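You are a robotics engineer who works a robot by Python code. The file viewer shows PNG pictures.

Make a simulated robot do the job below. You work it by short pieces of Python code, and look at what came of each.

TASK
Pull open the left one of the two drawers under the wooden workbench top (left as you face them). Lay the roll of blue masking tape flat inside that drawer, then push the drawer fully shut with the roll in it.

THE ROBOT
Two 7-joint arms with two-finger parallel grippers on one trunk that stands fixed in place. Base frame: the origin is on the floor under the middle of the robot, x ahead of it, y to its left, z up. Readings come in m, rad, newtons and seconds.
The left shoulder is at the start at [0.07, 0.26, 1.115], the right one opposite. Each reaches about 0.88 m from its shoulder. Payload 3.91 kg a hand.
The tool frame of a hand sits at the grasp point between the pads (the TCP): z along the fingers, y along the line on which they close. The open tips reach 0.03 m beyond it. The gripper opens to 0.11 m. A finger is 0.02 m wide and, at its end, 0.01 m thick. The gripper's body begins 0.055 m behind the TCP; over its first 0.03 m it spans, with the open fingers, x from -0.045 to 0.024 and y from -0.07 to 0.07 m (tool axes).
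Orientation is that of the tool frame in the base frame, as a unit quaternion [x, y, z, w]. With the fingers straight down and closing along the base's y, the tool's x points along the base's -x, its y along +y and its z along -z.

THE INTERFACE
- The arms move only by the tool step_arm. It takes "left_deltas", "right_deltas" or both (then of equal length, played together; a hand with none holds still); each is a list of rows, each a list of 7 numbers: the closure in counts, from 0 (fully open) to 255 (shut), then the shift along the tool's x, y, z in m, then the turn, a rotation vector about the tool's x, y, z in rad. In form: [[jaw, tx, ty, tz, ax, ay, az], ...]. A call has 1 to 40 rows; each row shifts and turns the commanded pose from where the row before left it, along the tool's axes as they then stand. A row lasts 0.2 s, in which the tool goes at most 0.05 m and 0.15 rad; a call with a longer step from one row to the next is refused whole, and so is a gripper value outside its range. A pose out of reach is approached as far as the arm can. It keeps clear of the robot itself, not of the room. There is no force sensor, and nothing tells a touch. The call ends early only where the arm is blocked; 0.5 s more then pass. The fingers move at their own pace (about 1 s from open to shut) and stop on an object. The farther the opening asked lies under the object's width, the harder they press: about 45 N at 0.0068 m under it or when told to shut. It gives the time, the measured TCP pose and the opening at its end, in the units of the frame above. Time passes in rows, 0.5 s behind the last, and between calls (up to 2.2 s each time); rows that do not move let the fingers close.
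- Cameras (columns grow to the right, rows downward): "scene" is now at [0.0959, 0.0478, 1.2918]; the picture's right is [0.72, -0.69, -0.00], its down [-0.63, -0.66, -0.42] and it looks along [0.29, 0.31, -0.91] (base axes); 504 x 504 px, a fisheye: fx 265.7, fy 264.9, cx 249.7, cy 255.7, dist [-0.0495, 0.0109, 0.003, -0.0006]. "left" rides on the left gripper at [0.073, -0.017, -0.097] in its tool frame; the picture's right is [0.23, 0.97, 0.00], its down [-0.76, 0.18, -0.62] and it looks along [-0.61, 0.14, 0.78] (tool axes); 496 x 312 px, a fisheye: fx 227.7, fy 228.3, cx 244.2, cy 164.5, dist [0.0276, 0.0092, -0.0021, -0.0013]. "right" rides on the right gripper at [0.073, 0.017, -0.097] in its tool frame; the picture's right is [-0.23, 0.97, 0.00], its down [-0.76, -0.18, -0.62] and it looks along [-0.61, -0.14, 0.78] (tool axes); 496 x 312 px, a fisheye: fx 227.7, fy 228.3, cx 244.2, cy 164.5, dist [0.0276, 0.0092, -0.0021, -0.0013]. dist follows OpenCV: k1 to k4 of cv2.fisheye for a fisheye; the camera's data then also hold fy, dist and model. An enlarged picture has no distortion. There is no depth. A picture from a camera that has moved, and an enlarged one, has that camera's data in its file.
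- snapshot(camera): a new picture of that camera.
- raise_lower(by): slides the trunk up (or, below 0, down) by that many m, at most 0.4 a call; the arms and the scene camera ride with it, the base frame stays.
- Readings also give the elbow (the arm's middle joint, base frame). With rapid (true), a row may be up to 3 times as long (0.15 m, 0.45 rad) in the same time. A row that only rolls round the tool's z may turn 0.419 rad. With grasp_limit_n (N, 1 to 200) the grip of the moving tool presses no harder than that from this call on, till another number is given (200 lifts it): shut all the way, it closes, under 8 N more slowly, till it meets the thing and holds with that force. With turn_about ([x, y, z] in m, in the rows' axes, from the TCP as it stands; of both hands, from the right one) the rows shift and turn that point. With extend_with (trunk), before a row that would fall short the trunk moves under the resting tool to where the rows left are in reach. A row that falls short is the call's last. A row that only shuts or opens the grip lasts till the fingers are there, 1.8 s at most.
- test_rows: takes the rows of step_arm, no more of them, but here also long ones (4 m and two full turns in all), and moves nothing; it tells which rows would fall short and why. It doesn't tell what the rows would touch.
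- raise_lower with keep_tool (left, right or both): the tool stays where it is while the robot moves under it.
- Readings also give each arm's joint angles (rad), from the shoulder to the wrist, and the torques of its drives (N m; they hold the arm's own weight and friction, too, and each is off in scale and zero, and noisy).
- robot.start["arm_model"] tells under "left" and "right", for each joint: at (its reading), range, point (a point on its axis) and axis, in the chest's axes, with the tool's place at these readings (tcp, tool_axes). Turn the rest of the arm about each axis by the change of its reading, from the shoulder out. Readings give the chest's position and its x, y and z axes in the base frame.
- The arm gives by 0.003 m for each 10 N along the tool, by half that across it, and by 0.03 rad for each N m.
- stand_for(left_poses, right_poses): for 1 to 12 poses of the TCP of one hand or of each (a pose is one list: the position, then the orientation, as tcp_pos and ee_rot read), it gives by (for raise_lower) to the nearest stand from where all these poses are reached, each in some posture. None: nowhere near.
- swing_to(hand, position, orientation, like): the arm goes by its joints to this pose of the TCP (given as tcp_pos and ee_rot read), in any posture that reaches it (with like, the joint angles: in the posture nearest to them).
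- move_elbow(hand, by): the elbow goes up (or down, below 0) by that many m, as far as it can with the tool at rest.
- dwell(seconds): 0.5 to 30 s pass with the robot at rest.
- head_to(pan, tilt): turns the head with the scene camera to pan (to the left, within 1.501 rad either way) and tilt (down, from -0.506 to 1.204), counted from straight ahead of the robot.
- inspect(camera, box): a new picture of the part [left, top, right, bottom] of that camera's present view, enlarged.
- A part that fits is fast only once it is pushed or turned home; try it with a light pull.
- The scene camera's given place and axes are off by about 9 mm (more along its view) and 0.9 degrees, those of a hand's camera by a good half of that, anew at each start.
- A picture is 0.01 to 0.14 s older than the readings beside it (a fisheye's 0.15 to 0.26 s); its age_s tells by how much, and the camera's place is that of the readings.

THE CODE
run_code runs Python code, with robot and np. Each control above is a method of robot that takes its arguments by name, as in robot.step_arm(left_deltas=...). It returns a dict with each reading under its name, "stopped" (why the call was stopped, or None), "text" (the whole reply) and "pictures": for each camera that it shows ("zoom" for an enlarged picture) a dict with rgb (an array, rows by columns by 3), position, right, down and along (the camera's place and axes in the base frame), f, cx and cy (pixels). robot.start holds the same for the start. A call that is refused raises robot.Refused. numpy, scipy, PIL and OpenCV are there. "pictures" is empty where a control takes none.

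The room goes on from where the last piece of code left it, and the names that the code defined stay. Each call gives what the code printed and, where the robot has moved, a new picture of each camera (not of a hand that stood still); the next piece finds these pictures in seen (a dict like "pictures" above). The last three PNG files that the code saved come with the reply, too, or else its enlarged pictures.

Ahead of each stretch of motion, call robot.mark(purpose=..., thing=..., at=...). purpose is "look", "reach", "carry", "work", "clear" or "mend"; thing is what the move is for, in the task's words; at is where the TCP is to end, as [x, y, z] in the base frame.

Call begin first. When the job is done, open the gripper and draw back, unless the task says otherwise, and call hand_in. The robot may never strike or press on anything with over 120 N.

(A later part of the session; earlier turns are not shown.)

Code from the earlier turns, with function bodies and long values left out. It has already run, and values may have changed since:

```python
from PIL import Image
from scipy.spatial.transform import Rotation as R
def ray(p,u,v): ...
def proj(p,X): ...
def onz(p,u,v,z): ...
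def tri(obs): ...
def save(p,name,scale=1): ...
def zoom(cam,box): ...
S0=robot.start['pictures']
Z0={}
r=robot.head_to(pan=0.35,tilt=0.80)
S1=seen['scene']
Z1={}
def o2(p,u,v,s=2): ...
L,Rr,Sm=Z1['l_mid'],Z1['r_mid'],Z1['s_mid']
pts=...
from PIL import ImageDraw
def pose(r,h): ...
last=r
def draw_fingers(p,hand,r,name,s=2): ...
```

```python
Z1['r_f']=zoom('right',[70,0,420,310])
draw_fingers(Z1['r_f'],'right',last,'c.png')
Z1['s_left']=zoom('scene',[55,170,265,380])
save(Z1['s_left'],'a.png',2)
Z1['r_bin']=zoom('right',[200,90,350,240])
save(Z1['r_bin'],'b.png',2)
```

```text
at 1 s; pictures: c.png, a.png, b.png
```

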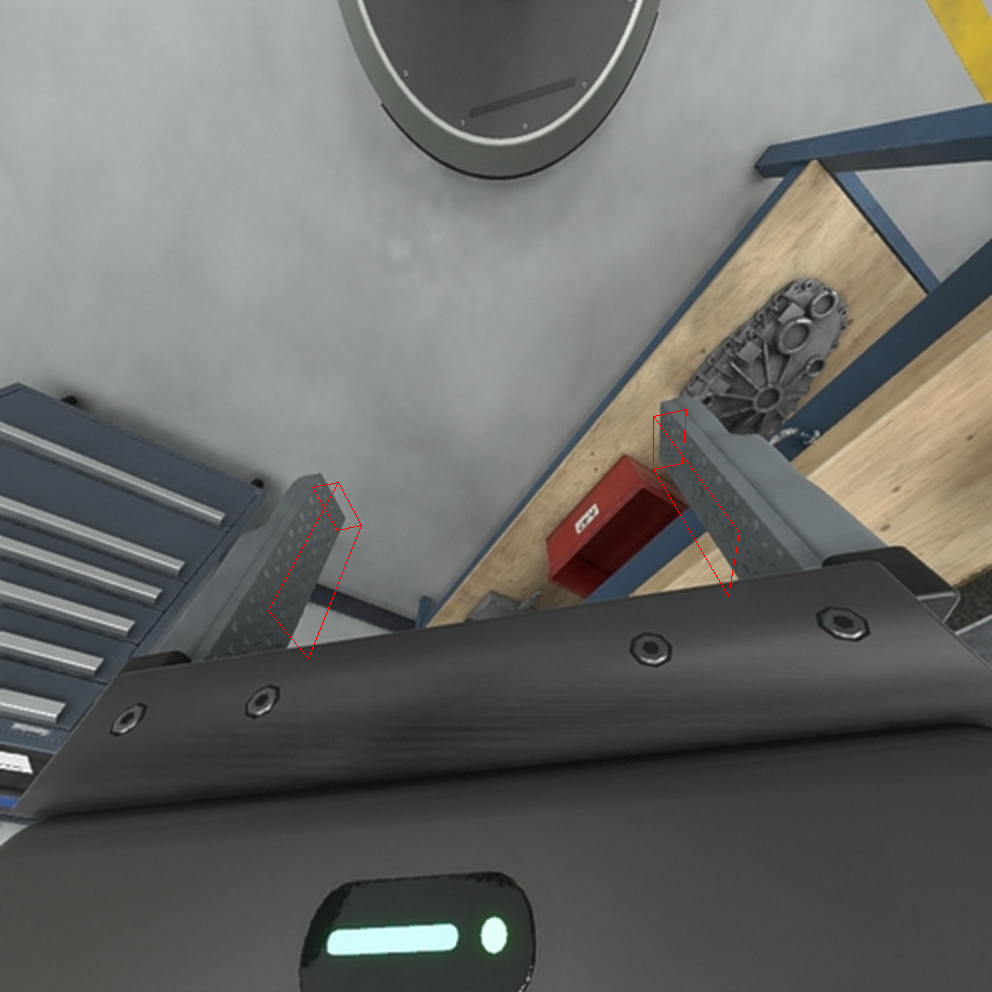

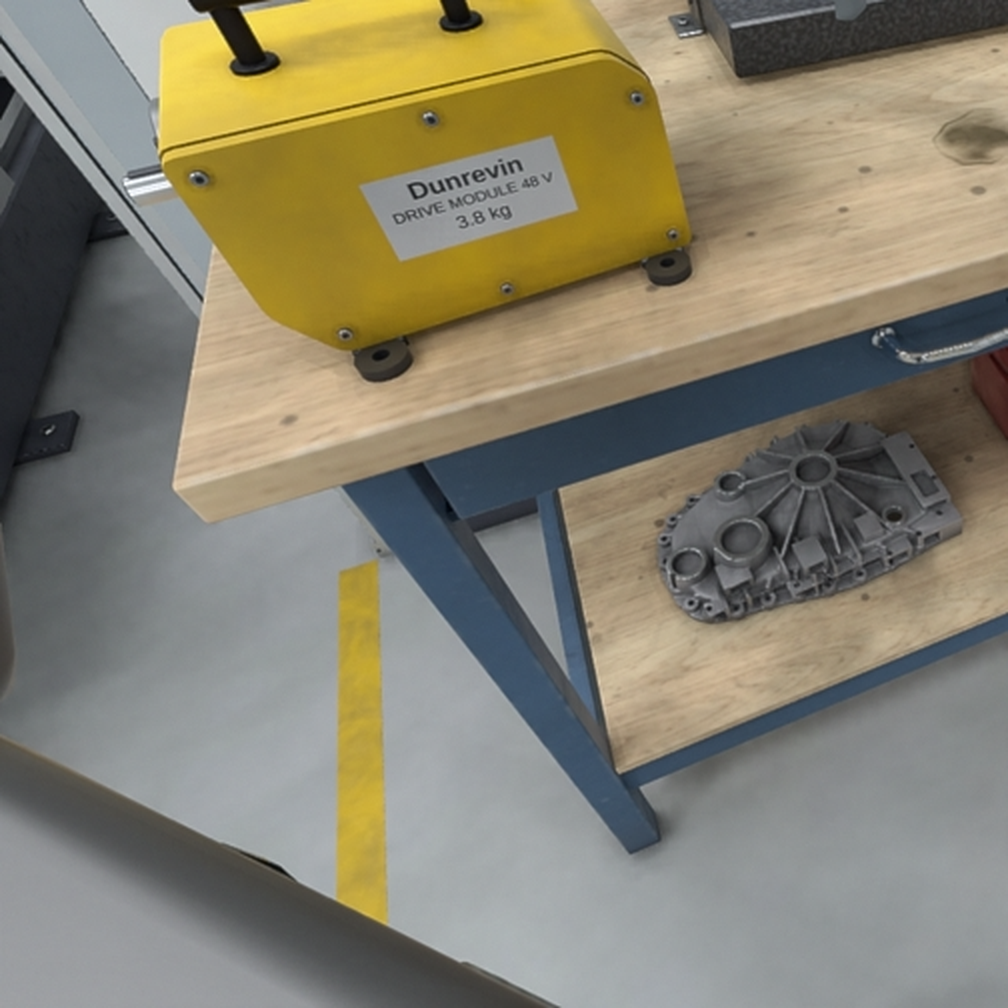

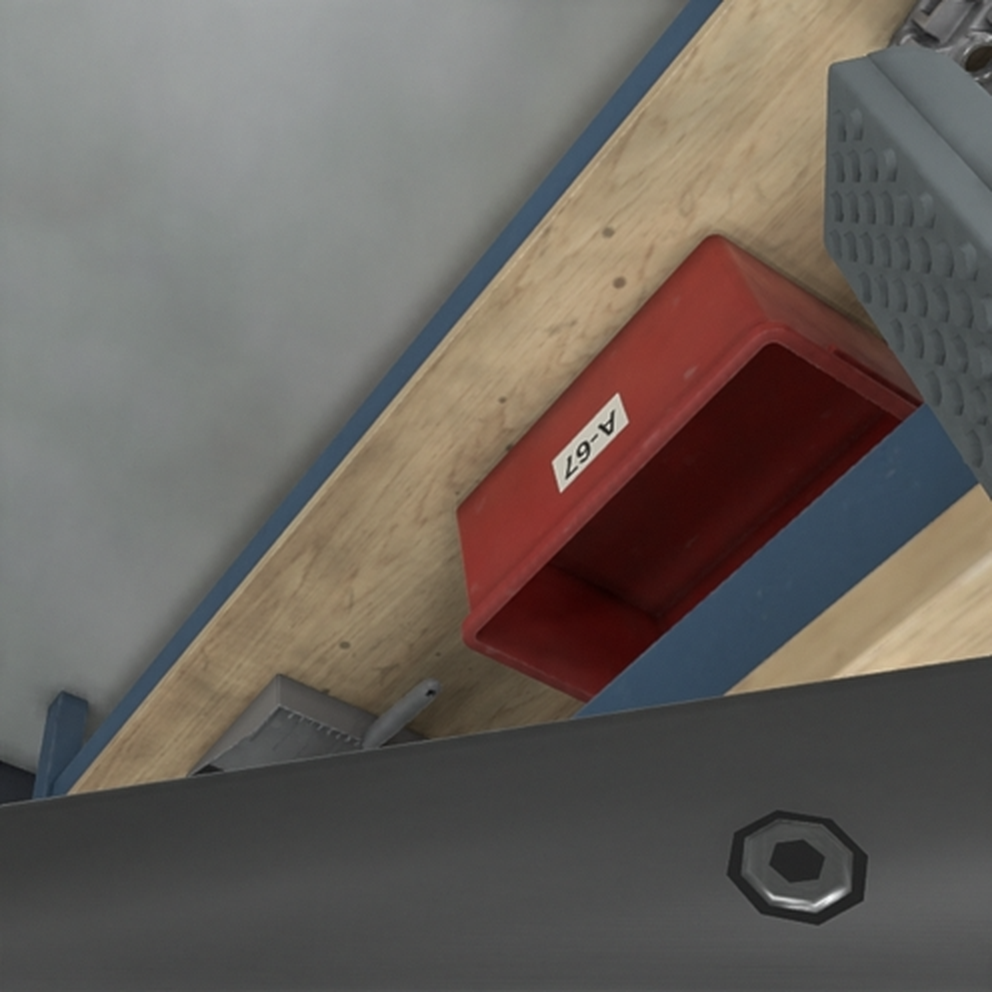

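```python
from scipy.optimize import least_squares
for k,p in list(Z0.items())+list(Z1.items()):
    p['cam']={'l_':'left','r_':'right'}.get(k[:2],'scene')
for k in S0: S0[k]['cam']=k
S1['cam']='scene'
CAL={c:np.zeros(6) for c in['scene','left','right']}
def corr(p,cal=None,cam=None):
    e=(cal or CAL)[cam or p['cam']]
    M=np.array([p['right'],p['down'],p['along']]).T
    U,_,Vt=np.linalg.svd(M); M=U@Vt
    M2=M@R.from_rotvec(e[3:]).as_matrix()
    q=dict(p); q['position']=np.array(p['position'])+M@e[:3]; q['right'],q['down'],q['along']=M2.T
    return q
SL,Rb,Lf,Rf=Z1['s_left'],Z1['r_bin'],Z1['l_f'],Z1['r_f']
W={k:[o2(*a) for a in v] for k,v in pts.items()}
W['k3']=W['k3'][:2]
W['k2'].append(o2(Rr,455,948)) if False else None
W['hub'].append((Z0['r_handle'],161,223))
W['hbaseL']=[o2(Z1['handle'],303,528),(Z0['r_handle'],237,294)]
W['screw_mid']=[o2(SL,507,289),o2(Rr,820,668),o2(Lf,867,169)]
W['foot2']=[o2(SL,380,355),o2(Rr,974,517)]
W['lab1']=[o2(SL,578,210),o2(Rr,786,761),o2(Lf,781,274)]
W['lab2']=[o2(SL,553,136),o2(Rr,896,786),o2(Lf,842,305)]
W['leg1']=[o2(SL,631,853),o2(Rr,330,543)]
W['leg1b']=[o2(SL,661,840),o2(Rr,314,564)]
W['shelfc']=[o2(SL,617,773),o2(Rr,381,558)]
W['drwc']=[o2(SL,461,518),o2(Rr,700,525)]
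W['A1']=[o2(Sm,857,831),o2(Rb,618,393)]
W['A2']=[o2(Sm,943,771),o2(Rb,560,492)]
W['A3']=[o2(Sm,862,798),o2(Rb,630,421)]
W['kshelf']=[o2(Sm,802,967),o2(Rb,619,283)]
del W['tapeend']
PL,QL=pose(last,'left'); PR,QR=pose(last,'right')
slf,srf=Z1['s_lf'],Z1['s_rf']
# tool-frame obs: (pic, hand pose, key or point, u, v)
T=[]
def addT(p,P,Q,lst):
    for key,u,v in lst: T.append((p,P,Q,key,(u+.5)/2-.5,(v+.5)/2-.5))
addT(slf,PL,QL,[(('f',1,1),380,785),(('f',-1,1),421,762),(('f',1,-1),762,851),(('s',0,1),291,391),(('s',1,1),371,401),(('s',1,-1),571,424),(('s',0,-1),656,434)])
addT(srf,PR,QR,[(('f',-1,-1),535,741),(('f',1,-1),568,782),(('f',1,1),94,689),(('s',0,1),397,323),(('s',1,1),530,333),(('s',1,-1),896,363)])
addT(Lf,PL,QL,[(('f',1,-1),283,395),(('f',-1,-1),286,458),(('f',1,1),688,478),(('f',-1,1),657,527),(('s',0,-1),67,681),(('s',1,-1),289,709),(('s',1,1),736,767),(('s',0,1),890,787)])
addT(Rf,PR,QR,[(('f',1,-1),320,474),(('f',-1,-1),345,521),(('f',1,1),661,403),(('f',-1,1),660,463),(('s',0,-1),128,719),(('s',1,-1),262,701),(('s',1,1),651,649),(('s',0,1),843,623)])
TOP=['k_big','k2','k3','k4']; FLOOR=['leg1','leg1b']
def bundle(W,T,TOP,FLOOR,verbose=True,extra=None):
    keys=list(W); cams=['scene','left','right']
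    x0=np.concatenate([np.zeros(18),[0.024,0.05,0.03,-0.065,0.009,0.055,0.03,0.91]]+[tri(W[k])[0] for k in keys])
    def unpack(x):
        return {c:x[6*i:6*i+6] for i,c in enumerate(cams)},x[18:26],{k:x[26+3*i:29+3*i] for i,k in enumerate(keys)}
    def res(x,lab=None):
        cal,g,X=unpack(x); out=[]; cache={}
        def C(p):
            if id(p) not in cache: cache[id(p)]=corr(p,cal)
            return cache[id(p)]
        def add(p,Y,u,v,sig,name):
            q=C(p); o,d=ray(q,u,v); e=Y-o; e=e/np.linalg.norm(e)
            c=np.cross(d,e); out.extend(c/sig)
            if lab is not None: lab.append((name,p['cam'],round(float(np.linalg.norm(c)*1000),1)))
        for k in keys:
            for p,u,v in W[k]: add(p,X[k],u,v,0.0012,k)
        for p,P,Q,key,u,v in T:
            if key[0]=='f': t=[key[1]*g[4],key[2]*g[5],g[6]]; sg=0.004
            else: t=[g[0],key[2]*g[1+key[1]],g[3]]; sg=0.002
            add(p,P+Q.apply(t),u,v,sg,key)
        for c in cams:
            k=1 if c=='scene' else .55
            out.extend(cal[c][:3]/(np.array([.005,.005,.008])*k)); out.extend(cal[c][3:]/(0.01*k))
        out.extend([(g[4]-.0095)/.001,(g[5]-.055)/.0007,(g[6]-.03)/.0007])
        out.extend([(X[k][2]-g[7])/.0005 for k in TOP]); out.extend([X[k][2]/.002 for k in FLOOR])
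        if extra: out.extend(extra(X,g))
        return np.array(out)
    s=least_squares(res,x0,loss='soft_l1',x_scale=0.01)
    cal,g,X=unpack(s.x); lab=[]; res(s.x,lab)
    if verbose:
        print('cost',s.cost); print({c:v.round(4) for c,v in cal.items()}); print('g',g.round(4))
        for k in keys: print(k,X[k].round(4))
        print([l for l in lab if l[2]>2])
    return cal,g,X
cal,g,X=bundle(W,T,TOP,FLOOR)
CAL.update(cal)
```

```text
cost 47.145934209974726
{'scene': array([ 0.0004,  0.0086,  0.0005, -0.0078,  0.0028, -0.0043]), 'left': array([ 0.0021, -0.003 ,  0.0032, -0.0087, -0.0034, -0.0021]), 'right': array([ 0.0006,  0.0027,  0.0082,  0.0043,  0.0108, -0.003 ])}
g [ 0.0234  0.046   0.0252 -0.064   0.0098  0.0559  0.0298  0.8992]
k_big [0.7235 0.2221 0.8992]
k2 [0.7194 0.3204 0.8992]
k3 [0.6602 0.3128 0.8992]
k4 [0.6062 0.365  0.8991]
screw_lo [0.5596 0.3983 0.9218]
screw_hi [0.5598 0.3993 1.027 ]
foot [0.5437 0.3963 0.9092]
bracket [0.8944 0.602  0.9083]
granite [0.8112 0.4914 0.9061]
hub [0.7975 0.4701 0.3461]
hbaseL [0.6348 0.2725 0.7972]
screw_mid [0.4694 0.4726 0.9193]
foot2 [0.3966 0.5187 0.9068]
lab1 [0.5168 0.4356 0.9616]
lab2 [0.5168 0.4346 1.0167]
leg1 [3.490e-01 5.645e-01 1.000e-04]
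leg1b [3.775e-01 5.358e-01 1.000e-04]
shelfc [0.3808 0.5375 0.2349]
drwc [0.3848 0.5229 0.7432]
A1 [1.0211 0.0585 0.327 ]
A2 [ 1.0889 -0.0041  0.3649]
A3 [1.0186 0.0602 0.374 ]
kshelf [0.9752 0.0808 0.2161]
[('hub', 'right', 2.5), ('kshelf', 'scene', 25.5), ('kshelf', 'right', 4.0), (('f', -1, -1), 'scene', 2.4), (('f', 1, 1), 'scene', 3.3), (('f', 1, -1), 'left', 2.1), (('f', -1, -1), 'left', 2.5), (('f', 1, 1), 'left', 3.8), (('f', -1, 1), 'left', 8.7), (('f', -1, -1), 'right', 4.0), (('f', -1, 1), 'right', 8.5)]
at 1 s; pictures: none, as the robot has not moved
```

```python
del W['kshelf']
T=[t for t in T if not(t[3]==('f',-1,1) and t[0]['cam']!='scene')]
cal,g,X=bundle(W,T,TOP,FLOOR); CAL.update(cal)
zt=g[7]
def c2(p,u,v,s=2): return (corr(p),(u+.5)/s-.5,(v+.5)/s-.5)
E=[onz(*c2(SL,174,487),zt),onz(*c2(Sm,100,697),zt),onz(*c2(Sm,500,590),zt),onz(*c2(Sm,950,456),zt),onz(*c2(srf,505,485),zt)]
for e in E: print('edge',e.round(4))
print('edge from left cam',[onz(*c2(L,u,v),zt).round(4) for u,v in[(350,308),(560,154),(740,18)]])
E=np.array(E); cen=E.mean(0); uu=np.linalg.svd(E-cen)[2][0]; uu*=np.sign(uu[0]); print('dir',uu,np.degrees(np.arctan2(uu[1],uu[0])))
print('leg dir',X['leg1b']-X['leg1'])
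```

```text
cost 18.223039300353317
{'scene': array([ 0.0001,  0.0083,  0.0003, -0.0085,  0.0029, -0.0036]), 'left': array([ 0.0022, -0.0028,  0.0031, -0.0065, -0.0039, -0.0019]), 'right': array([ 0.0006,  0.0028,  0.0083,  0.0046,  0.0112, -0.0033])}
g [ 0.0232  0.046   0.0252 -0.0641  0.0097  0.0559  0.0298  0.8996]
k_big [0.7224 0.2219 0.8996]
k2 [0.7183 0.32   0.8996]
k3 [0.6593 0.3125 0.8996]
k4 [0.6056 0.3647 0.8996]
screw_lo [0.5591 0.3979 0.9223]
screw_hi [0.5594 0.399  1.0273]
foot [0.5431 0.3959 0.9097]
bracket [0.8907 0.5991 0.9101]
granite [0.8092 0.4901 0.907 ]
hub [0.7967 0.47   0.3466]
hbaseL [0.6344 0.2725 0.7974]
screw_mid [0.469  0.4722 0.9198]
foot2 [0.3963 0.5182 0.9074]
lab1 [0.5164 0.4352 0.962 ]
lab2 [0.5165 0.4343 1.017 ]
leg1 [3.485e-01 5.649e-01 1.000e-04]
leg1b [3.770e-01 5.362e-01 1.000e-04]
shelfc [0.3804 0.5381 0.2343]
drwc [0.3845 0.5227 0.7438]
A1 [1.021  0.0588 0.3264]
A2 [ 1.0887 -0.0039  0.3644]
A3 [1.0181 0.0604 0.3738]
[('hub', 'right', 2.2), (('f', -1, -1), 'scene', 2.5), (('f', 1, 1), 'scene', 3.4), (('f', -1, -1), 'left', 2.8), (('f', 1, 1), 'left', 4.2), (('f', -1, -1), 'right', 4.7)]
edge [0.2745 0.5561 0.8996]
edge [0.4631 0.3653 0.8996]
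edge [0.5912 0.2302 0.8996]
edge [0.7773 0.0493 0.8996]
edge [ 1.5963 -0.771   0.8996]
edge from left cam [array([0.6   , 0.23  , 0.8996]), array([0.5341, 0.296 , 0.8996]), array([0.4865, 0.3424, 0.8996])]
dir [ 0.70618683 -0.70802554  0.        ] -45.07449411682882
leg dir [ 2.85009900e-02 -2.86886675e-02 -7.75683219e-06]
at 1 s; pictures: none, as the robot has not moved
```

```python
ang=np.radians(-45.0)
U=np.array([np.cos(ang),np.sin(ang),0]); N=np.array([-np.sin(ang),np.cos(ang),0]); Zv=np.array([0,0,1.])
def toB(X): return np.array([X@U,X@N,X[2]])
def fromB(a,b,z): return a*U+b*N+z*Zv
def onb(p,u,v,b):
    o,d=ray(p,u,v); return o+d*(b-o@N)/(d@N)
for k in['hbaseL','drwc','leg1','leg1b','shelfc','granite','screw_lo','foot']: print(k,toB(X[k]).round(4))
H=Z1['handle']; bf=0.641
for nm,(u,v) in {'baseL':(303,528),'baseR':(762,392),'lowedge':(300,690),'lowedge2':(900,499),'shadow':(500,422)}.items():
    print(nm,toB(onb(*c2(H,u,v),bf)).round(4))
print('underside',toB(onb(*c2(H,500,422),0.587)).round(4),toB(onb(*c2(H,500,300),0.587)).round(4))
D=Z1['drawer']
print('drawer right end',toB(onb(*c2(D,884,411),bf)).round(4))
zh=0.7975
for nm,(u,v) in {'barL':(420,593),'barM':(607,557),'barR':(770,490),'topM':(603,538),'botM':(611,577)}.items():
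    print(nm,toB(onz(*c2(H,u,v),zh)).round(4))
# tape: outline fit
def edges(p):
    im=p['rgb'].astype(float)
    return (im[...,2]-im[...,0])
Tp=Z1['tape']
top_out=[(286,505),(320,445),(400,414),(470,408),(560,421),(640,458),(679,520),(660,560),(590,595),(500,607),(400,595),(320,560)]
top_in=[(347,497),(400,450),(470,438),(560,455),(616,510),(570,560),(500,574),(400,554)]
bot_out=[(281,580),(320,638),(400,674),(495,687),(590,670),(650,632)]
Lt=Z0['l_tape']
l_top=[(230,156),(300,177),(350,215),(378,270),(360,318),(320,343),(270,351),(200,340),(150,310)]
l_bot=[(240,118),(300,132),(350,165),(385,210)]
def f(x):
    cx,cy,ro,ri,h=x; out=[]
    for lst,r_,z in[(top_out,ro,zt+h),(top_in,ri,zt+h),(bot_out,ro,zt)]:
        for u,v in lst:
            Y=onz(*c2(Tp,u,v),z); out.append(np.hypot(Y[0]-cx,Y[1]-cy)-r_)
    return out
s_=least_squares(f,[.8,.15,.05,.038,.024]); print(s_.x.round(4),np.std(s_.fun),toB(np.array([*s_.x[:2],0])))
tape=s_.x
def f2(x):
    cx,cy,ro,h=x; out=[]
    for lst,z in[(l_top,zt+h),(l_bot,zt)]:
        for u,v in lst:
            Y=onz(*c2(Lt,u,v,1),z); out.append(np.hypot(Y[0]-cx,Y[1]-cy)-ro)
    return out
s_=least_squares(f2,[.8,.15,.05,.024]); print(s_.x.round(4),np.std(s_.fun))
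for nm,(u,v) in {'sponge_l':(812,293),'sponge_f':(850,332),'spray':(780,257),'granR':(745,217),'granL':(427,281)}.items():
    Y=onz(*c2(D,u,v),zt); print(nm,Y.round(3),toB(Y).round(3))
```

```text
hbaseL [0.256  0.6413 0.7974]
drwc [-0.0978  0.6415  0.7438]
leg1 [-1.530e-01  6.458e-01  1.000e-04]
leg1b [-1.126e-01  6.457e-01  1.000e-04]
shelfc [-0.1115  0.6495  0.2343]
granite [0.2256 0.9187 0.907 ]
screw_lo [0.114  0.6767 0.9223]
foot [0.1041 0.664  0.9097]
baseL [0.2561 0.641  0.7964]
baseR [0.3848 0.641  0.7952]
lowedge [0.2523 0.641  0.7404]
lowedge2 [0.4319 0.641  0.74  ]
shadow [0.3099 0.641  0.8117]
underside [0.2855 0.587  0.8628] [0.2856 0.587  0.8973]
drawer right end [0.743  0.641  0.7447]
barL [0.2729 0.6066 0.7975]
barM [0.3197 0.5992 0.7975]
barR [0.3676 0.6043 0.7975]
topM [0.3217 0.6058 0.7975]
botM [0.3175 0.5924 0.7975]
[0.825  0.1658 0.0558 0.0379 0.0244] 0.0004621377978443888 [0.46614611 0.70061629 0.        ]
[0.8273 0.1643 0.057  0.023 ] 0.0009427766157464907
sponge_l [0.957 0.054 0.9  ] [0.638 0.715 0.9  ]
sponge_f [0.883 0.002 0.9  ] [0.623 0.626 0.9  ]
spray [1.038 0.106 0.9  ] [0.658 0.809 0.9  ]
granR [1.143 0.174 0.9  ] [0.686 0.931 0.9  ]
granL [0.821 0.497 0.9  ] [0.23  0.932 0.9  ]
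at 1 s; pictures: none, as the robot has not moved
```

```python
AM=robot.start['arm_model']
def fk(h,q,cz=1.1151):
    m=AM[h]; Rm=np.eye(3); t=np.zeros(3); P=[];A=[]
    for i in range(7):
        p=np.array(m['point'][i]); a=np.array(m['axis'][i]); a=a/np.linalg.norm(a)
        P.append(Rm@p+t); A.append(Rm@a)
        Ri=R.from_rotvec(a*(q[i]-m['at'][i])).as_matrix()
        t=t+Rm@(p-Ri@p); Rm=Rm@Ri
    off=np.array([0,0,cz])
    return Rm@np.array(m['tcp'])+t+off, Rm@np.array(m['tool_axes']).T, np.array(P)+off, np.array(A)
def ik(h,pos,M,q0,cz=1.1151,iters=200,margin=0.03):
    rg=np.array(AM[h]['range']); lo,hi=rg[:,0]+margin,rg[:,1]-margin; q=np.clip(np.array(q0,float),lo,hi)
    for _ in range(iters):
        p,Mm,P,A=fk(h,q,cz)
        e=np.concatenate([pos-p,0.3*R.from_matrix(M@Mm.T).as_rotvec()])
        if np.linalg.norm(e)<1e-4: break
        J=np.vstack([np.cross(A,p-P).T,0.3*A.T])
        free=np.ones(7,bool)
        for _2 in range(4):
            Jf=J*free
            dq=Jf.T@np.linalg.solve(Jf@Jf.T+1e-4*np.eye(6),e)
            bad=((q<=lo+1e-9)&(dq<0))|((q>=hi-1e-9)&(dq>0))
            if not bad.any(): break
            free&=~bad
        dq*=min(1,0.25/max(abs(dq).max(),1e-9)); q=np.clip(q+dq,lo,hi)
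    return q,np.linalg.norm(e)
def orient(yaw,dip,flip=False):
    # fingers along heading yaw, dip below horizontal; y horizontal; camera up unless flip
    z=np.array([np.cos(yaw)*np.cos(dip),np.sin(yaw)*np.cos(dip),-np.sin(dip)])
    x=np.array([np.cos(yaw)*np.sin(dip),np.sin(yaw)*np.sin(dip),np.cos(dip)])
    if flip: x=-x
    return np.array([x,np.cross(z,x),z]).T
def roll(M,a): return M@R.from_rotvec([0,0,a]).as_matrix()
rng=np.random.default_rng(0)
def sols(h,pos,M,cz,n=25):
    rg=np.array(AM[h]['range']); out=[]
    for i in range(n):
        q0=AM[h]['at'] if i==0 else rg[:,0]+rng.random(7)*(rg[:,1]-rg[:,0])
        q,e=ik(h,pos,M,q0,cz,80)
        if e<1e-3: out.append(q)
    return out
def marg(h,q):
    rg=np.array(AM[h]['range']); return min((q-rg[:,0]).min(),(rg[:,1]-q).min())
np.set_printoptions(precision=3,suppress=True,linewidth=160)
d2r=np.radians
for cz in[1.115,1.0]:
  for dip in[10,25]:
    for rl in[90,-90]:
      for b in[0.60,0.30]:
        M=roll(orient(d2r(45),d2r(dip)),d2r(rl))
        ss=sols('right',fromB(.32,b,.796),M,cz,12)
        if ss:
            q=max(ss,key=lambda q:marg('right',q)); print('R',cz,dip,rl,b,len(ss),q,'elbow',fk('right',q,cz)[2][3],'x',M[:,0])
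        else: print('R',cz,dip,rl,b,'none')
```

```text
R 1.115 10 90 0.6 5 [ 0.551 -0.303 -0.586  1.07  -0.156 -0.278 -1.475] elbow [ 0.278 -0.131  0.825] x [ 0.707 -0.707  0.   ]
R 1.115 10 90 0.3 4 [ 0.927  0.499 -2.115  2.124  1.04  -0.584 -1.019] elbow [ 0.336 -0.418  0.895] x [ 0.707 -0.707  0.   ]
R 1.115 10 -90 0.6 7 [ 0.77  -0.122 -1.158  1.072  0.103 -0.266  2.228] elbow [ 0.338 -0.186  0.857] x [-0.707  0.707  0.   ]
R 1.115 10 -90 0.3 4 [ 0.715  0.569 -1.787  2.133  0.775 -0.553  2.076] elbow [ 0.285 -0.438  0.858] x [-0.707  0.707  0.   ]
R 1.115 25 90 0.6 7 [ 0.952 -0.096 -1.286  1.115 -0.154 -0.522 -0.582] elbow [ 0.379 -0.194  0.906] x [ 0.707 -0.707  0.   ]
R 1.115 25 90 0.3 3 [ 0.03   0.137 -0.404  2.22  -0.7   -0.917 -1.015] elbow [ 0.11 -0.3   0.74] x [ 0.707 -0.707  0.   ]
R 1.115 25 -90 0.6 9 [ 1.429 -0.185 -2.199  1.119  0.033 -0.476 -2.741] elbow [ 0.431 -0.166  1.045] x [-0.707  0.707  0.   ]
R 1.115 25 -90 0.3 3 [ 0.017  0.107 -0.367  2.22  -0.743 -0.918  2.119] elbow [ 0.105 -0.29   0.738] x [-0.707  0.707  0.   ]
R 1.0 10 90 0.6 7 [ 1.206 -0.004 -1.6    1.334  0.126 -0.562 -0.302] elbow [ 0.423 -0.228  0.864] x [ 0.707 -0.707  0.   ]
R 1.0 10 90 0.3 4 [ 0.69   0.57  -1.421  2.405  0.477 -0.893 -1.049] elbow [ 0.287 -0.438  0.745] x [ 0.707 -0.707  0.   ]
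R 1.0 10 -90 0.6 8 [ 0.651 -0.278 -0.628  1.331 -0.185 -0.584  1.831] elbow [ 0.307 -0.139  0.73 ] x [-0.707  0.707  0.   ]
R 1.0 10 -90 0.3 4 [ 0.26   0.352 -0.694  2.403 -0.312 -0.896  2.229] elbow [ 0.186 -0.372  0.656] x [-0.707  0.707  0.   ]
R 1.0 25 90 0.6 4 [ 0.968 -0.135 -0.943  1.299 -0.433 -0.772 -0.649] elbow [ 0.386 -0.185  0.805] x [ 0.707 -0.707  0.   ]
R 1.0 25 90 0.3 7 [ 1.484  0.509 -2.031  2.437  0.163 -1.142 -0.081] elbow [ 0.411 -0.42   0.956] x [ 0.707 -0.707  0.   ]
R 1.0 25 -90 0.6 5 [ 0.961 -0.139 -0.931  1.299 -0.432 -0.776  2.478] elbow [ 0.385 -0.183  0.803] x [-0.707  0.707  0.   ]
R 1.0 25 -90 0.3 8 [ 0.293 -0.079 -0.826  2.461  1.26  -1.613  0.471] elbow [ 0.198 -0.208  0.647] x [-0.707  0.707  0.   ]
at 1 s; pictures: none, as the robot has not moved
```

```python
tc=np.array([0.826,0.165,0.0]); rm=0.047
def tape_grasp(yaw,dip,tc=tc,z0=0.8996,gap=0.004):
    M=orient(yaw,dip); hd=np.array([np.cos(yaw),np.sin(yaw),0])
    P=tc*[1,1,0]-rm*M[:,1]-0.010*hd; P[2]=z0+gap+0.03*np.sin(dip)+0.01*np.cos(dip)
    return P,M
for yaw in[-15,0,15,30]:
  for dip in[50,55,60,65,70]:
    P,M=tape_grasp(d2r(yaw),d2r(dip))
    ss=sols('left',P,M,1.115,8)
    if ss:
        q=max(ss,key=lambda q:marg('left',q)); print(yaw,dip,P,len(ss),q,'elbow',fk('left',q)[2][3])
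    else: print(yaw,dip,P,'none')
def jaw(w): return int(round(255*(1-w/0.11)))
def rows_from(poses,P0,M0,jaws):
    rows=[]; P,M=np.array(P0),M0
    for (P1,M1),j in zip(poses,jaws):
        rows.append([int(round(j)),*map(float,M.T@(P1-P)),*map(float,R.from_matrix(M.T@M1).as_rotvec())]); P,M=P1,M1
    return rows
def cur(r,h): 
    P,Q=pose(r,h); return P,Q.as_matrix()
def ease(n):
    t=np.arange(1,n+1)/n; return t*t*(3-2*t)
def trap(n,k=3):
    v=np.minimum(np.minimum(np.arange(1,n+1),np.arange(n,0,-1)),k).astype(float); return np.cumsum(v)/v.sum()
def bez(ctrl,s):
    c=[np.array(x,float) for x in ctrl]
    while len(c)>1: c=[a*(1-s)+b*s for a,b in zip(c[:-1],c[1:])]
    return c[0]
def slerp(M0,M1,s): return M0@R.from_rotvec(s*R.from_matrix(M0.T@M1).as_rotvec()).as_matrix()
def chk(rows):
    a=np.array(rows); return len(rows),np.linalg.norm(a[:,1:4],axis=1).max().round(4),np.linalg.norm(a[:,4:],axis=1).max().round(4)
MH=roll(orient(d2r(45),d2r(20)),d2r(90))
bar=fromB(0.320,0.600,0.796)
PH=bar-0.012*MH[:,2]
Ppre=PH-0.085*MH[:,2]
P0,M0=cur(last,'right')
print('angle',np.linalg.norm(R.from_matrix(M0.T@MH).as_rotvec()),Ppre,toB(Ppre))
n=22; ss=trap(n)
poses=[(bez([P0,fromB(.33,.30,1.02),Ppre-0.10*MH[:,2],Ppre],s),slerp(M0,MH,s)) for s in ss]
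rowsR=rows_from(poses,P0,M0,[jaw(0.04)*min(1,s*1.3) for s in ss]); print(chk(rowsR))
q=np.array(last['right_joint angles'])
for P,M in poses:
    q,e=ik('right',P,M,q,margin=0.0); print(toB(P),q,round(e,4),fk('right',q)[2][3])
print(robot.test_rows(right_deltas=rowsR)['text'])
```

```text
-15 50 [0.829 0.213 0.933] 4 [ 1.554  0.272 -1.359  0.671 -0.977 -0.225 -1.572] elbow [0.442 0.333 1.115]
-15 55 [0.829 0.213 0.934] 4 [ 1.262  0.076 -0.071  0.643 -0.778 -1.207 -2.605] elbow [0.439 0.287 1.03 ]
-15 60 [0.829 0.213 0.935] 5 [ 1.239 -0.096  0.125  0.697  0.168 -1.421  2.717] elbow [0.436 0.228 1.021]
-15 65 [0.829 0.213 0.935] 2 [ 1.519 -0.11   0.291  0.133  0.52  -1.162  2.381] elbow [0.448 0.227 1.125]
-15 70 [0.829 0.213 0.935] none
0 50 [0.816 0.212 0.933] 3 [ 1.093  0.059 -0.16   0.995 -0.543 -1.346 -2.484] elbow [0.42  0.278 0.968]
0 55 [0.816 0.212 0.934] 7 [ 1.493  0.186 -0.994  0.583 -1.121 -0.66  -1.535] elbow [0.447 0.305 1.103]
0 60 [0.816 0.212 0.935] 4 [ 1.174 -0.086 -0.072  0.828  0.28  -1.48   2.972] elbow [0.429 0.225 0.998]
0 65 [0.816 0.212 0.935] 6 [ 1.273 -0.012 -0.058  0.648 -0.387 -1.477 -2.708] elbow [0.441 0.254 1.034]
0 70 [0.816 0.212 0.935] 3 [ 1.409 -0.118  0.007  0.358  0.404 -1.408  2.842] elbow [0.446 0.216 1.085]
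15 50 [0.804 0.208 0.933] 2 [ 1.709  0.169 -1.841  0.833 -1.061 -0.296 -0.657] elbow [0.445 0.294 1.159]
15 55 [0.804 0.208 0.934] 4 [ 1.147  0.045 -0.281  0.944 -0.502 -1.492 -2.21 ] elbow [0.427 0.269 0.987]
15 60 [0.804 0.208 0.935] 6 [ 1.178  0.004 -0.218  0.866 -0.363 -1.543 -2.383] elbow [0.431 0.255 0.998]
15 65 [0.804 0.208 0.935] 4 [ 1.527  0.021 -0.537  0.225 -0.961 -1.105 -1.764] elbow [0.449 0.252 1.125]
15 70 [0.804 0.208 0.935] 3 [ 1.297 -0.058 -0.147  0.611 -0.06  -1.58  -2.703] elbow [0.441 0.234 1.043]
30 50 [0.794 0.201 0.933] 6 [ 1.129  0.059 -0.537  1.02  -0.182 -1.578 -2.105] elbow [0.423 0.267 0.977]
30 55 [0.794 0.201 0.934] 4 [ 1.375  0.057 -0.602  0.629 -1.058 -1.346 -1.291] elbow [0.446 0.264 1.066]
30 60 [0.794 0.201 0.935] 4 [ 1.188 -0.011 -0.369  0.864 -0.16  -1.629 -2.238] elbow [0.431 0.245 1.001]
30 65 [0.794 0.201 0.935] 4 [ 1.236 -0.074 -0.361  0.735  0.304 -1.632 -2.674] elbow [0.435 0.221 1.019]
30 70 [0.794 0.201 0.935] none
angle 2.5059467038998355 [0.586 0.134 0.829] [0.32  0.509 0.829]
(22, np.float64(0.0323), np.float64(0.1253))
[0.336 0.196 1.201] [ 2.828  0.214 -2.081  1.917 -0.925  1.061 -3.002] 0.0 [ 0.2   -0.314  1.468]
[0.335 0.207 1.182] [ 2.825  0.182 -2.106  1.958 -0.854  0.976 -3.002] 0.0001 [ 0.202 -0.303  1.468]
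[0.334 0.224 1.155] [ 2.851  0.105 -2.195  2.014 -0.694  0.851 -3.002] 0.0 [ 0.196 -0.275  1.473]
[0.333 0.24  1.128] [ 2.911 -0.019 -2.34   2.062 -0.466  0.724 -3.002] 0.0 [ 0.177 -0.231  1.478]
[0.332 0.257 1.101] [ 2.967 -0.179 -2.481  2.1   -0.235  0.585 -3.002] 0.003 [ 0.158 -0.174  1.474]
[0.331 0.273 1.075] [ 2.967 -0.303 -2.517  2.126 -0.155  0.433 -3.002] 0.0132 [ 0.156 -0.13   1.461]
[0.33  0.29  1.051] [ 2.967 -0.401 -2.509  2.159 -0.14   0.28  -3.002] 0.0237 [ 0.154 -0.096  1.447]
[0.329 0.306 1.027] [ 2.861 -0.401 -2.37   2.204 -0.37   0.091 -3.002] 0.038 [ 0.185 -0.093  1.436]
[0.328 0.323 1.004] [ 2.705 -0.401 -2.247  2.243 -0.639 -0.105 -3.002] 0.0483 [ 0.231 -0.09   1.414]
[0.327 0.339 0.982] [ 2.512 -0.401 -2.153  2.269 -0.93  -0.289 -3.002] 0.0554 [ 0.283 -0.089  1.379]
[0.326 0.356 0.961] [ 2.306 -0.401 -2.094  2.278 -1.22  -0.456 -3.002] 0.0608 [ 0.331 -0.088  1.33 ]
[0.325 0.372 0.942] [ 2.12  -0.401 -2.079  2.273 -1.466 -0.613 -3.002] 0.0657 [ 0.366 -0.087  1.279]
[0.324 0.388 0.923] [ 2.079 -0.401 -2.176  2.294 -1.466 -0.788 -3.002] 0.0756 [ 0.374 -0.089  1.264]
[0.323 0.404 0.906] [ 2.034 -0.401 -2.282  2.295 -1.466 -0.967 -3.002] 0.0919 [ 0.382 -0.091  1.249]
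[0.322 0.419 0.891] [ 1.983 -0.401 -2.397  2.274 -1.466 -1.15  -3.002] 0.1115 [ 0.391 -0.093  1.231]
[0.322 0.435 0.876] [ 1.923 -0.401 -2.522  2.228 -1.466 -1.338 -3.002] 0.1318 [ 0.399 -0.096  1.209]
[0.321 0.45  0.864] [ 1.9   -0.401 -2.566  2.195 -1.466 -1.434 -3.002] 0.1531 [ 0.402 -0.097  1.201]
[0.321 0.465 0.853] [ 1.901 -0.401 -2.566  2.178 -1.466 -1.483 -3.002] 0.1788 [ 0.401 -0.097  1.201]
[0.32  0.48  0.843] [ 1.903 -0.401 -2.566  2.16  -1.466 -1.533 -3.002] 0.2071 [ 0.401 -0.097  1.202]
[0.32  0.495 0.835] [ 1.907 -0.401 -2.566  2.141 -1.466 -1.584 -3.002] 0.2365 [ 0.401 -0.097  1.203]
[0.32  0.504 0.831] [ 1.91  -0.401 -2.566  2.127 -1.466 -1.619 -3.002] 0.2563 [ 0.401 -0.097  1.204]
[0.32  0.509 0.829] [ 1.912 -0.401 -2.566  2.12  -1.466 -1.637 -3.002] 0.2662 [ 0.401 -0.097  1.205]
right hand would fall short: row 6, 7, 8, 9, 10, 11, 12, 13, 14, 15, 16, 17, 18, 19, 20, 21, 22 (row 6: joint 1, 7 at its end (1 is at the shoulder); short by 0.029 m and 0.14 rad; another posture of the arm reaches the last pose; with extend_with the robot looks for a place from which the rows are in reach)
at 1 s; pictures: scene
```

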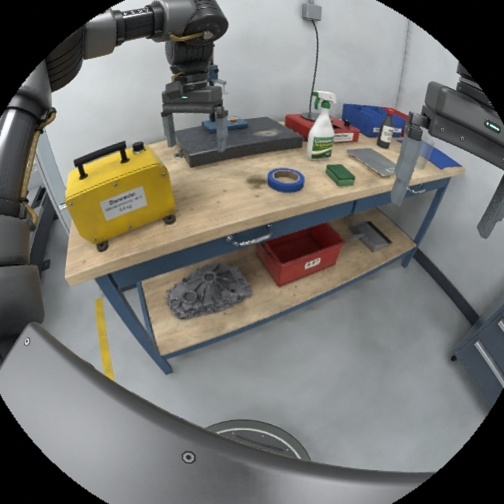

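```python
def track(h,poses,q0,cz=1.1151,w=0.0,qref=None,pr=True,every=1):
    q=np.array(q0,float); rg=np.array(AM[h]['range']); qs=[]
    for i,(P,M) in enumerate(poses):
        if w>0:
            mid=rg.mean(1); half=(rg[:,1]-rg[:,0])/2
            q=q-w*np.sign(q-mid)*(abs(q-mid)/half)**5
        q,e=ik(h,P,M,q,cz,margin=0.0); qs.append(q)
        if pr and (i%every==0 or i==len(poses)-1): print(i+1,toB(P),q,round(e,4),fk(h,q,cz)[2][3])
    return qs
for dip in(20,30):
  for rl in(-90,90):
    MHx=roll(orient(d2r(45),d2r(dip)),d2r(rl)); PHx=bar-0.012*MHx[:,2]; Pp=PHx-0.085*MHx[:,2]
    n=16 if rl<0 else 28; ss=trap(n)
    poses=[(bez([P0,fromB(.33,.30,1.02),Pp-0.10*MHx[:,2],Pp],s),roll(orient(d2r(45),d2r(90+(dip-90)*s)),d2r(-135+(rl+135)*s))) for s in ss]
    poses+= [(PHx,MHx),(PHx-0.1*N,MHx),(PHx-0.2*N,MHx),(PHx-0.3*N,MHx)]
    rows=rows_from(poses,P0,M0,[0]*len(poses))
    print('dip',dip,'roll',rl,chk(rows[:n])); track('right',poses,last['right_joint angles'],w=0.15,every=4)
    print(robot.test_rows(right_deltas=rows)['text'])
```

```text
dip 20 roll -90 (16, np.float64(0.0457), np.float64(0.1037))
1 [0.336 0.199 1.197] [ 2.792  0.241 -2.041  1.925 -0.944  1.034 -2.938] 0.0 [ 0.211 -0.324  1.462]
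5 [0.33  0.285 1.058] [ 2.416  0.232 -1.946  2.135 -0.83   0.284 -2.492] 0.0 [ 0.327 -0.319  1.388]
9 [0.324 0.379 0.934] [ 1.998  0.132 -2.009  2.077 -0.729 -0.43  -2.399] 0.0 [ 0.42  -0.282  1.26 ]
13 [0.321 0.467 0.851] [ 1.573  0.127 -2.057  1.807 -0.176 -0.791 -2.834] 0.0001 [ 0.449 -0.281  1.102]
17 [0.32  0.589 0.8  ] [ 1.388 -0.132 -2.184  1.185  0.175 -0.545 -2.87 ] 0.0 [ 0.432 -0.185  1.03 ]
20 [0.32  0.289 0.8  ] [ 1.666  0.158 -2.566  2.218  0.536 -1.081 -3.002] 0.0763 [ 0.447 -0.303  1.125]
right hand would fall short: row 19, 20 (row 19: joint 3, 7 at its end (1 is at the shoulder); short by 0.046 m and 0.0 rad; another posture of the arm reaches the last pose; with extend_with the robot looks for a place from which the rows are in reach)
dip 20 roll 90 (28, np.float64(0.025), np.float64(0.1582))
1 [0.336 0.195 1.203] [ 2.806  0.236 -2.049  1.911 -0.961  1.065 -2.932] 0.0 [ 0.206 -0.322  1.464]
5 [0.333 0.242 1.125] [ 2.55   0.281 -1.88   2.056 -0.955  0.649 -2.191] 0.0 [ 0.285 -0.337  1.418]
9 [0.33  0.292 1.047] [ 2.307  0.248 -1.838  2.137 -0.948  0.211 -1.518] 0.0 [ 0.352 -0.324  1.36 ]
13 [0.327 0.343 0.977] [ 2.069  0.196 -1.854  2.128 -0.931 -0.196 -0.956] 0.0 [ 0.405 -0.305  1.288]
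17 [0.324 0.393 0.918] [ 1.808  0.175 -1.849  2.038 -0.857 -0.543 -0.542] 0.0 [ 0.439 -0.297  1.196]
21 [0.321 0.441 0.871] [ 1.502  0.204 -1.77   1.896 -0.605 -0.782 -0.385] 0.0 [ 0.445 -0.307  1.083]
25 [0.32  0.487 0.839] [ 1.208  0.206 -1.681  1.723 -0.126 -0.798 -0.402] 0.0 [ 0.421 -0.307  0.978]
29 [0.32  0.589 0.8  ] [ 1.072 -0.033 -1.601  1.19   0.042 -0.497 -0.341] 0.0 [ 0.401 -0.217  0.934]
32 [0.32  0.289 0.8  ] [ 0.799  0.595 -1.792  2.238  0.649 -0.8   -0.973] 0.0 [ 0.302 -0.447  0.88 ]
every row is in reach
dip 30 roll -90 (16, np.float64(0.0449), np.float64(0.0935))
1 [0.336 0.199 1.197] [ 2.793  0.238 -2.044  1.923 -0.945  1.038 -2.941] 0.0 [ 0.211 -0.323  1.462]
5 [0.33  0.288 1.063] [ 2.428  0.208 -1.951  2.082 -0.841  0.365 -2.514] 0.0 [ 0.325 -0.31   1.392]
9 [0.324 0.386 0.95 ] [ 2.062  0.095 -1.999  1.996 -0.761 -0.238 -2.379] 0.0 [ 0.41  -0.268  1.283]
13 [0.321 0.476 0.871] [ 1.704  0.052 -2.022  1.753 -0.472 -0.616 -2.55 ] 0.0 [ 0.448 -0.252  1.152]
17 [0.32  0.59  0.802] [ 1.453 -0.152 -2.103  1.18  -0.124 -0.465 -2.74 ] 0.0 [ 0.435 -0.176  1.056]
20 [0.32  0.29  0.802] [ 1.661  0.19  -2.566  2.259  0.472 -1.079 -3.002] 0.0321 [ 0.445 -0.315  1.123]
right hand would fall short: row 20 (row 20: joint 3, 7 at its end (1 is at the shoulder); short by 0.062 m and 0.0 rad; another posture of the arm reaches the last pose; with extend_with the robot looks for a place from which the rows are in reach)
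dip 30 roll 90 (28, np.float64(0.0247), np.float64(0.1563))
1 [0.336 0.195 1.203] [ 2.807  0.234 -2.05   1.909 -0.962  1.067 -2.934] 0.0 [ 0.206 -0.321  1.464]
5 [0.333 0.242 1.127] [ 2.553  0.265 -1.888  2.03  -0.965  0.683 -2.209] 0.0 [ 0.285 -0.331  1.42 ]
9 [0.33  0.296 1.054] [ 2.32   0.224 -1.84   2.079 -0.967  0.297 -1.546] 0.0 [ 0.35  -0.315  1.365]
13 [0.327 0.349 0.989] [ 2.103  0.167 -1.841  2.048 -0.958 -0.051 -0.976] 0.0 [ 0.4   -0.294  1.3  ]
17 [0.324 0.401 0.935] [ 1.881  0.129 -1.832  1.954 -0.919 -0.349 -0.504] 0.0 [ 0.433 -0.279  1.223]
21 [0.321 0.45  0.891] [ 1.637  0.124 -1.771  1.822 -0.805 -0.59  -0.17 ] 0.0 [ 0.449 -0.277  1.134]
25 [0.32  0.495 0.857] [ 1.375  0.132 -1.663  1.675 -0.538 -0.733 -0.009] 0.0 [ 0.441 -0.279  1.039]
29 [0.32  0.59  0.802] [ 1.204 -0.066 -1.641  1.173 -0.243 -0.53  -0.082] 0.0 [ 0.419 -0.204  0.978]
32 [0.32  0.29  0.802] [ 0.966  0.589 -1.783  2.277  0.264 -1.015 -0.573] 0.0 [ 0.339 -0.445  0.921]
every row is in reach
at 1 s; pictures: scene
```

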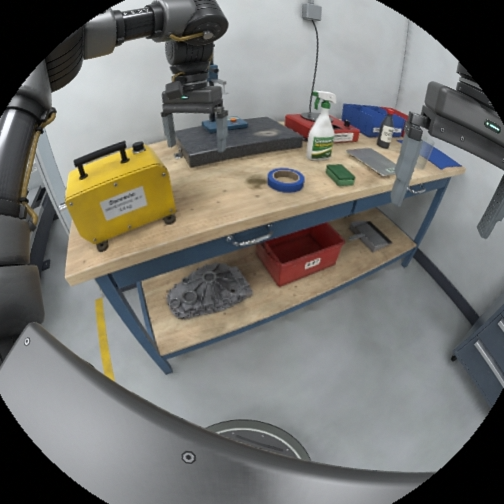

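```python
n=30; ss=trap(n,2)
poses=[(bez([P0,fromB(.33,.30,1.02),Ppre-0.10*MH[:,2],Ppre],s),roll(orient(d2r(45),d2r(90-70*s)),d2r(-135+225*s))) for s in ss]
rows=rows_from(poses,P0,M0,[jaw(0.042)*min(1,s*1.3) for s in ss]); print(chk(rows))
t=robot.test_rows(right_deltas=rows)['text']; print(t)
if 'every row' in t:
    robot.mark(purpose='reach',thing='handle of the left drawer',at=[float(x) for x in PH])
    last=robot.step_arm(right_deltas=rows); print(last['text'])
    Pc,Mc=cur(last,'right'); print(toB(Pc),toB(Ppre),R.from_matrix(Mc.T@MH).as_rotvec())
```

```text
(30, np.float64(0.0225), np.float64(0.1418))
every row is in reach
time: 7.7
left_tcp_pos: [0.569, 0.308, 1.1315]
left_ee_rot: [-0.001, 1.0, 0.0, 0.0]
left_grip_width: 0.1099
left_joint angles: [2.407, 0.365, -2.334, 1.295, -1.463, 0.834, 2.239]
left_joint torques: [17.46, -4.4, 4.89, -4.31, -0.12, -0.03, -0.33]
left_elbow: [0.3268, 0.3739, 1.3642]
right_tcp_pos: [0.5849, 0.1327, 0.8302]
right_ee_rot: [0.757, -0.312, 0.22, -0.53]
right_grip_width: 0.0422
right_joint angles: [1.258, 0.152, -1.868, 1.628, 0.148, -0.737, -0.138]
right_joint torques: [20.8, -1.2, 8.4, 3.14, 1.76, -0.01, -0.1]
right_elbow: [0.4285, -0.288, 0.9892]
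right joints allow a turn about the tool's z of: [3.491, -3.491]
trunk travel left (down, up): [-0.625, 0.315]
chest position: [-0.0009, 0.0006, 1.1129]
chest axes: [[1.0, 0.0, -0.0002], [0.0, 1.0, 0.0], [0.0002, 0.0, 1.0]]
head pan, tilt: [0.351, 0.801]
[0.32  0.507 0.83 ] [0.32  0.509 0.829] [-0.001  0.001  0.003]
at 8 s; pictures: scene, right
```

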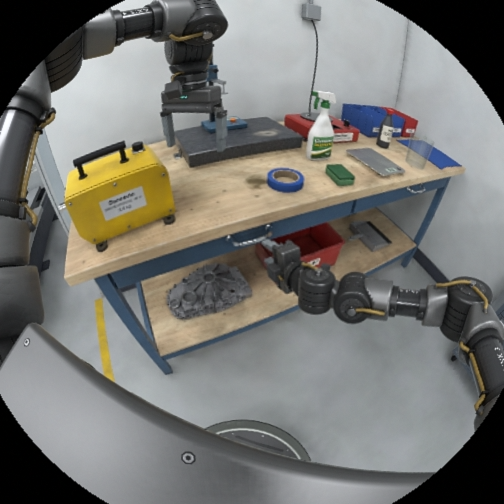

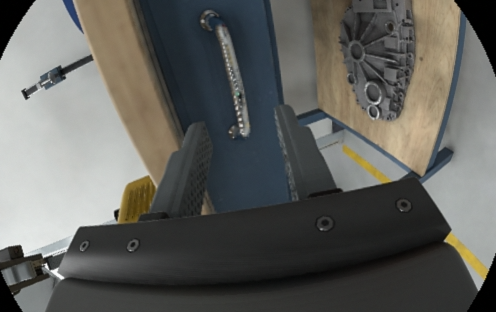

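```python
Z2={}
Z2['r_h']=zoom('right',[150,0,310,160]); Z2['r_h']['cam']='right'
Z2['s_h']=zoom('scene',[215,205,315,305]); Z2['s_h']['cam']='scene'
def overlay(p,polys,name,s=2):
    q=corr(p); im=Image.fromarray(p['rgb']).resize((p['rgb'].shape[1]*s,p['rgb'].shape[0]*s),Image.LANCZOS); d=ImageDraw.Draw(im)
    for col,pl in polys:
        pp=[tuple((proj(q,Y)+.5)*s-.5) for Y in pl]
        if len(pp)>1: d.line(pp,fill=col,width=1)
        if len(pp)<7:
            for u,v in pp: d.ellipse([u-3,v-3,u+3,v+3],outline=col)
    im.save(name)
hp=[fromB(.256,.641,.797),fromB(.273,.606,.797),fromB(.32,.600,.796),fromB(.368,.605,.796),fromB(.385,.641,.796)]
def fing(P,M,w):
    out=[]
    for sg in(1,-1):
        c=[(-.01,w/2,.03),(.01,w/2,.03),(.01,w/2+.01,.03),(-.01,w/2+.01,.03),(-.01,w/2,.03),(-.01,w/2,-.03),(.01,w/2,-.03),(.01,w/2,.03)]
        out.append(((0,255,0),[P+M@np.array([x,sg*y,z]) for x,y,z in c]))
    return out
overlay(Z2['r_h'],[((255,0,0),hp)]+fing(Pc,Mc,.0422),'a.png')
overlay(Z2['s_h'],[((255,0,0),hp)]+fing(Pc,Mc,.0422),'b.png')
```

```text
at 8 s; pictures: a.png, b.png
```

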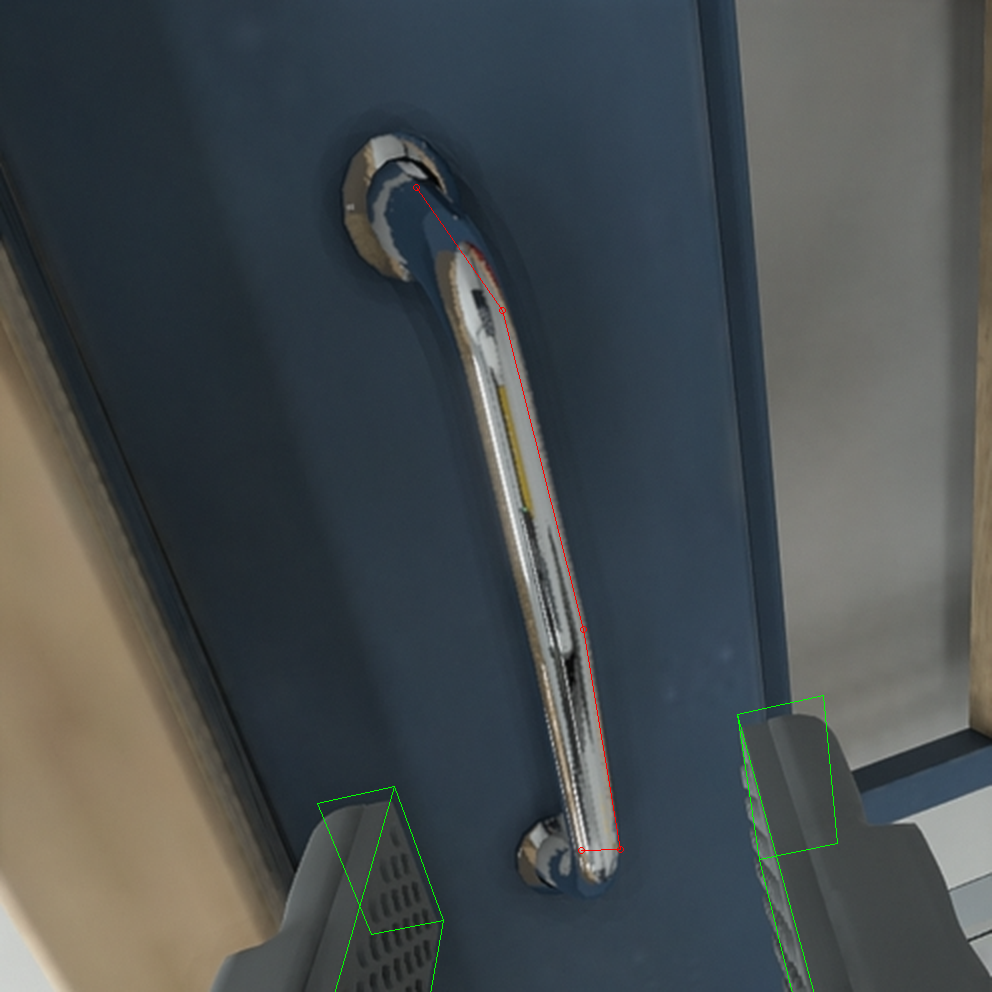

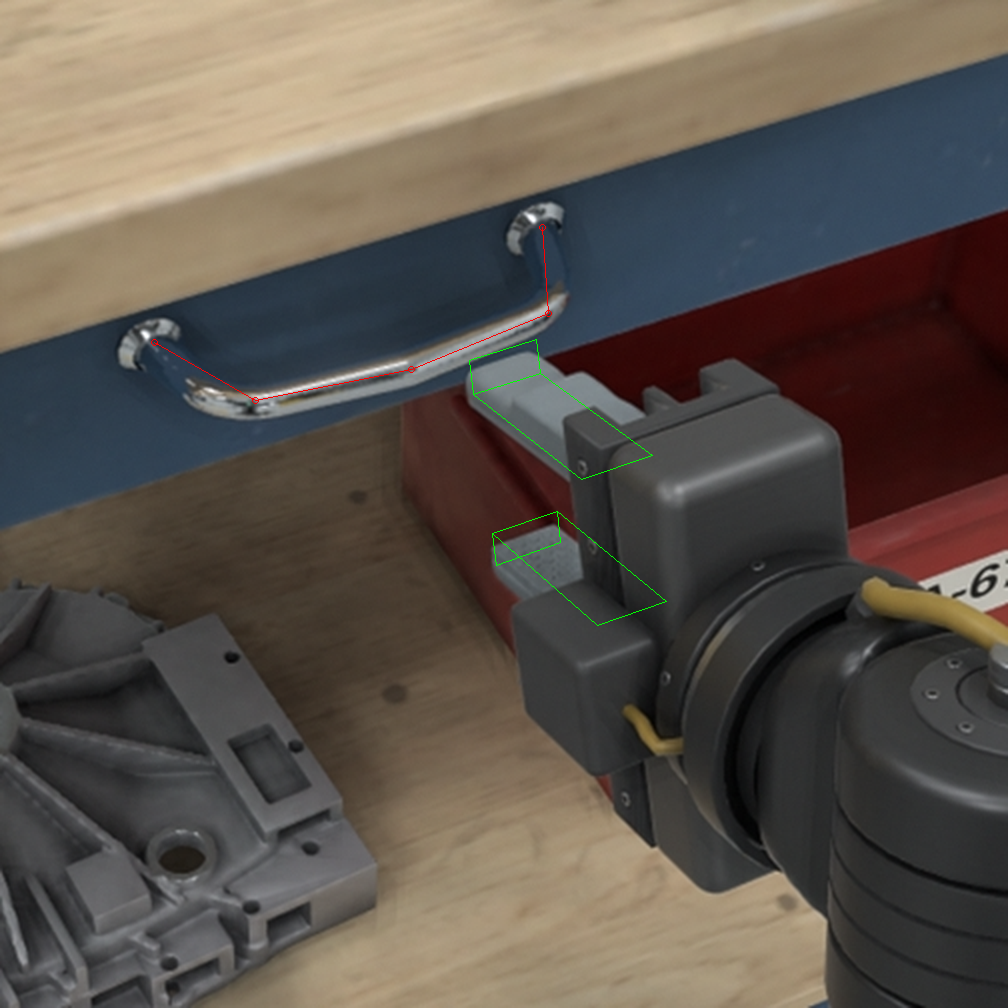

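```python
rh,sh=Z2['r_h'],Z2['s_h']
for nm,a,b in[('baseR',(397,207),(536,229)),('baseL',(549,853),(149,345)),('mid',(562,650),(412,368))]:
    Y,e=tri([c2(rh,*a),c2(sh,*b)]); print(nm,toB(Y).round(4),e)
for b in(0.598,0.602,0.606): print(b,toB(onb(*c2(rh,562,650),b)).round(4),toB(onb(*c2(rh,535,655),b)).round(4),toB(onb(*c2(rh,590,645),b)).round(4))
for nm,(u,v) in{'top':(130,490),'top2':(260,790),'bot':(700,50),'bot2':(760,690),'under':(735,50)}.items(): print(nm,toB(onb(*c2(rh,u,v),0.641)).round(4))
```

```text
baseR [0.382 0.638 0.8  ] [0.0014, 0.0014]
baseL [0.256 0.64  0.802] [0.004, 0.004]
mid [0.319 0.597 0.801] [0.0007, 0.0007]
0.598 [0.319 0.598 0.801] [0.319 0.598 0.806] [0.318 0.598 0.796]
0.602 [0.317 0.602 0.8  ] [0.318 0.602 0.805] [0.316 0.602 0.795]
0.606 [0.316 0.606 0.799] [0.317 0.606 0.804] [0.315 0.606 0.794]
top [0.355 0.641 0.859]
top2 [0.297 0.641 0.86 ]
bot [0.393 0.641 0.742]
bot2 [0.279 0.641 0.746]
under [0.391 0.641 0.736]
at 8 s; pictures: none, as the robot has not moved
```

```python
bar=fromB(0.319,0.598,0.801); PH=bar-0.011*MH[:,2]
Pc,Mc=cur(last,'right')
cmdR=(Ppre.copy(),MH.copy())
ss=trap(6,2)
poses=[(bez([Ppre,PH-0.04*MH[:,2],PH],s),MH) for s in ss]+[(PH,MH)]
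rows=rows_from(poses,*cmdR,[jaw(0.042)]*4+[jaw(0.036),jaw(0.03),255]); print(chk(rows))
robot.mark(purpose='reach',thing='handle of the left drawer',at=[float(x) for x in PH])
last=robot.step_arm(right_deltas=rows); print(last['text']); cmdR=(PH.copy(),MH.copy())
Pc,Mc=cur(last,'right'); print(toB(Pc).round(4),toB(PH).round(4),R.from_matrix(Mc.T@MH).as_rotvec())
z=zoom('right',[160,60,320,220]); z['cam']='right'; save(z,'a.png',1.5)
```

```text
(7, np.float64(0.0168), np.float64(0.0))
time: 10.5
left_tcp_pos: [0.5693, 0.3081, 1.1312]
left_ee_rot: [-0.001, 1.0, 0.0, -0.001]
left_grip_width: 0.1099
left_joint angles: [2.407, 0.365, -2.334, 1.295, -1.463, 0.834, 2.239]
left_joint torques: [18.23, -4.31, 4.91, -4.7, -0.22, -0.05, -0.34]
left_elbow: [0.3285, 0.3727, 1.3663]
right_tcp_pos: [0.6406, 0.1909, 0.8045]
right_ee_rot: [0.756, -0.316, 0.216, -0.532]
right_grip_width: 0.0109
right_joint angles: [1.204, -0.045, -1.82, 1.21, 0.087, -0.52, -0.098]
right_joint torques: [25.64, -2.79, 9.65, 3.1, 2.6, 0.0, -0.45]
right_elbow: [0.4199, -0.2143, 0.9743]
right joints allow a turn about the tool's z of: [2.618, -3.665]
trunk travel left (down, up): [-0.625, 0.315]
chest position: [-0.0006, 0.0008, 1.1129]
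chest axes: [[1.0, 0.0, -0.0005], [0.0, 1.0, -0.0002], [0.0005, 0.0002, 1.0]]
head pan, tilt: [0.351, 0.801]
[0.318 0.588 0.804] [0.319 0.588 0.805] [-0.001  0.004 -0.009]
at 11 s; pictures: scene, right, a.png
```

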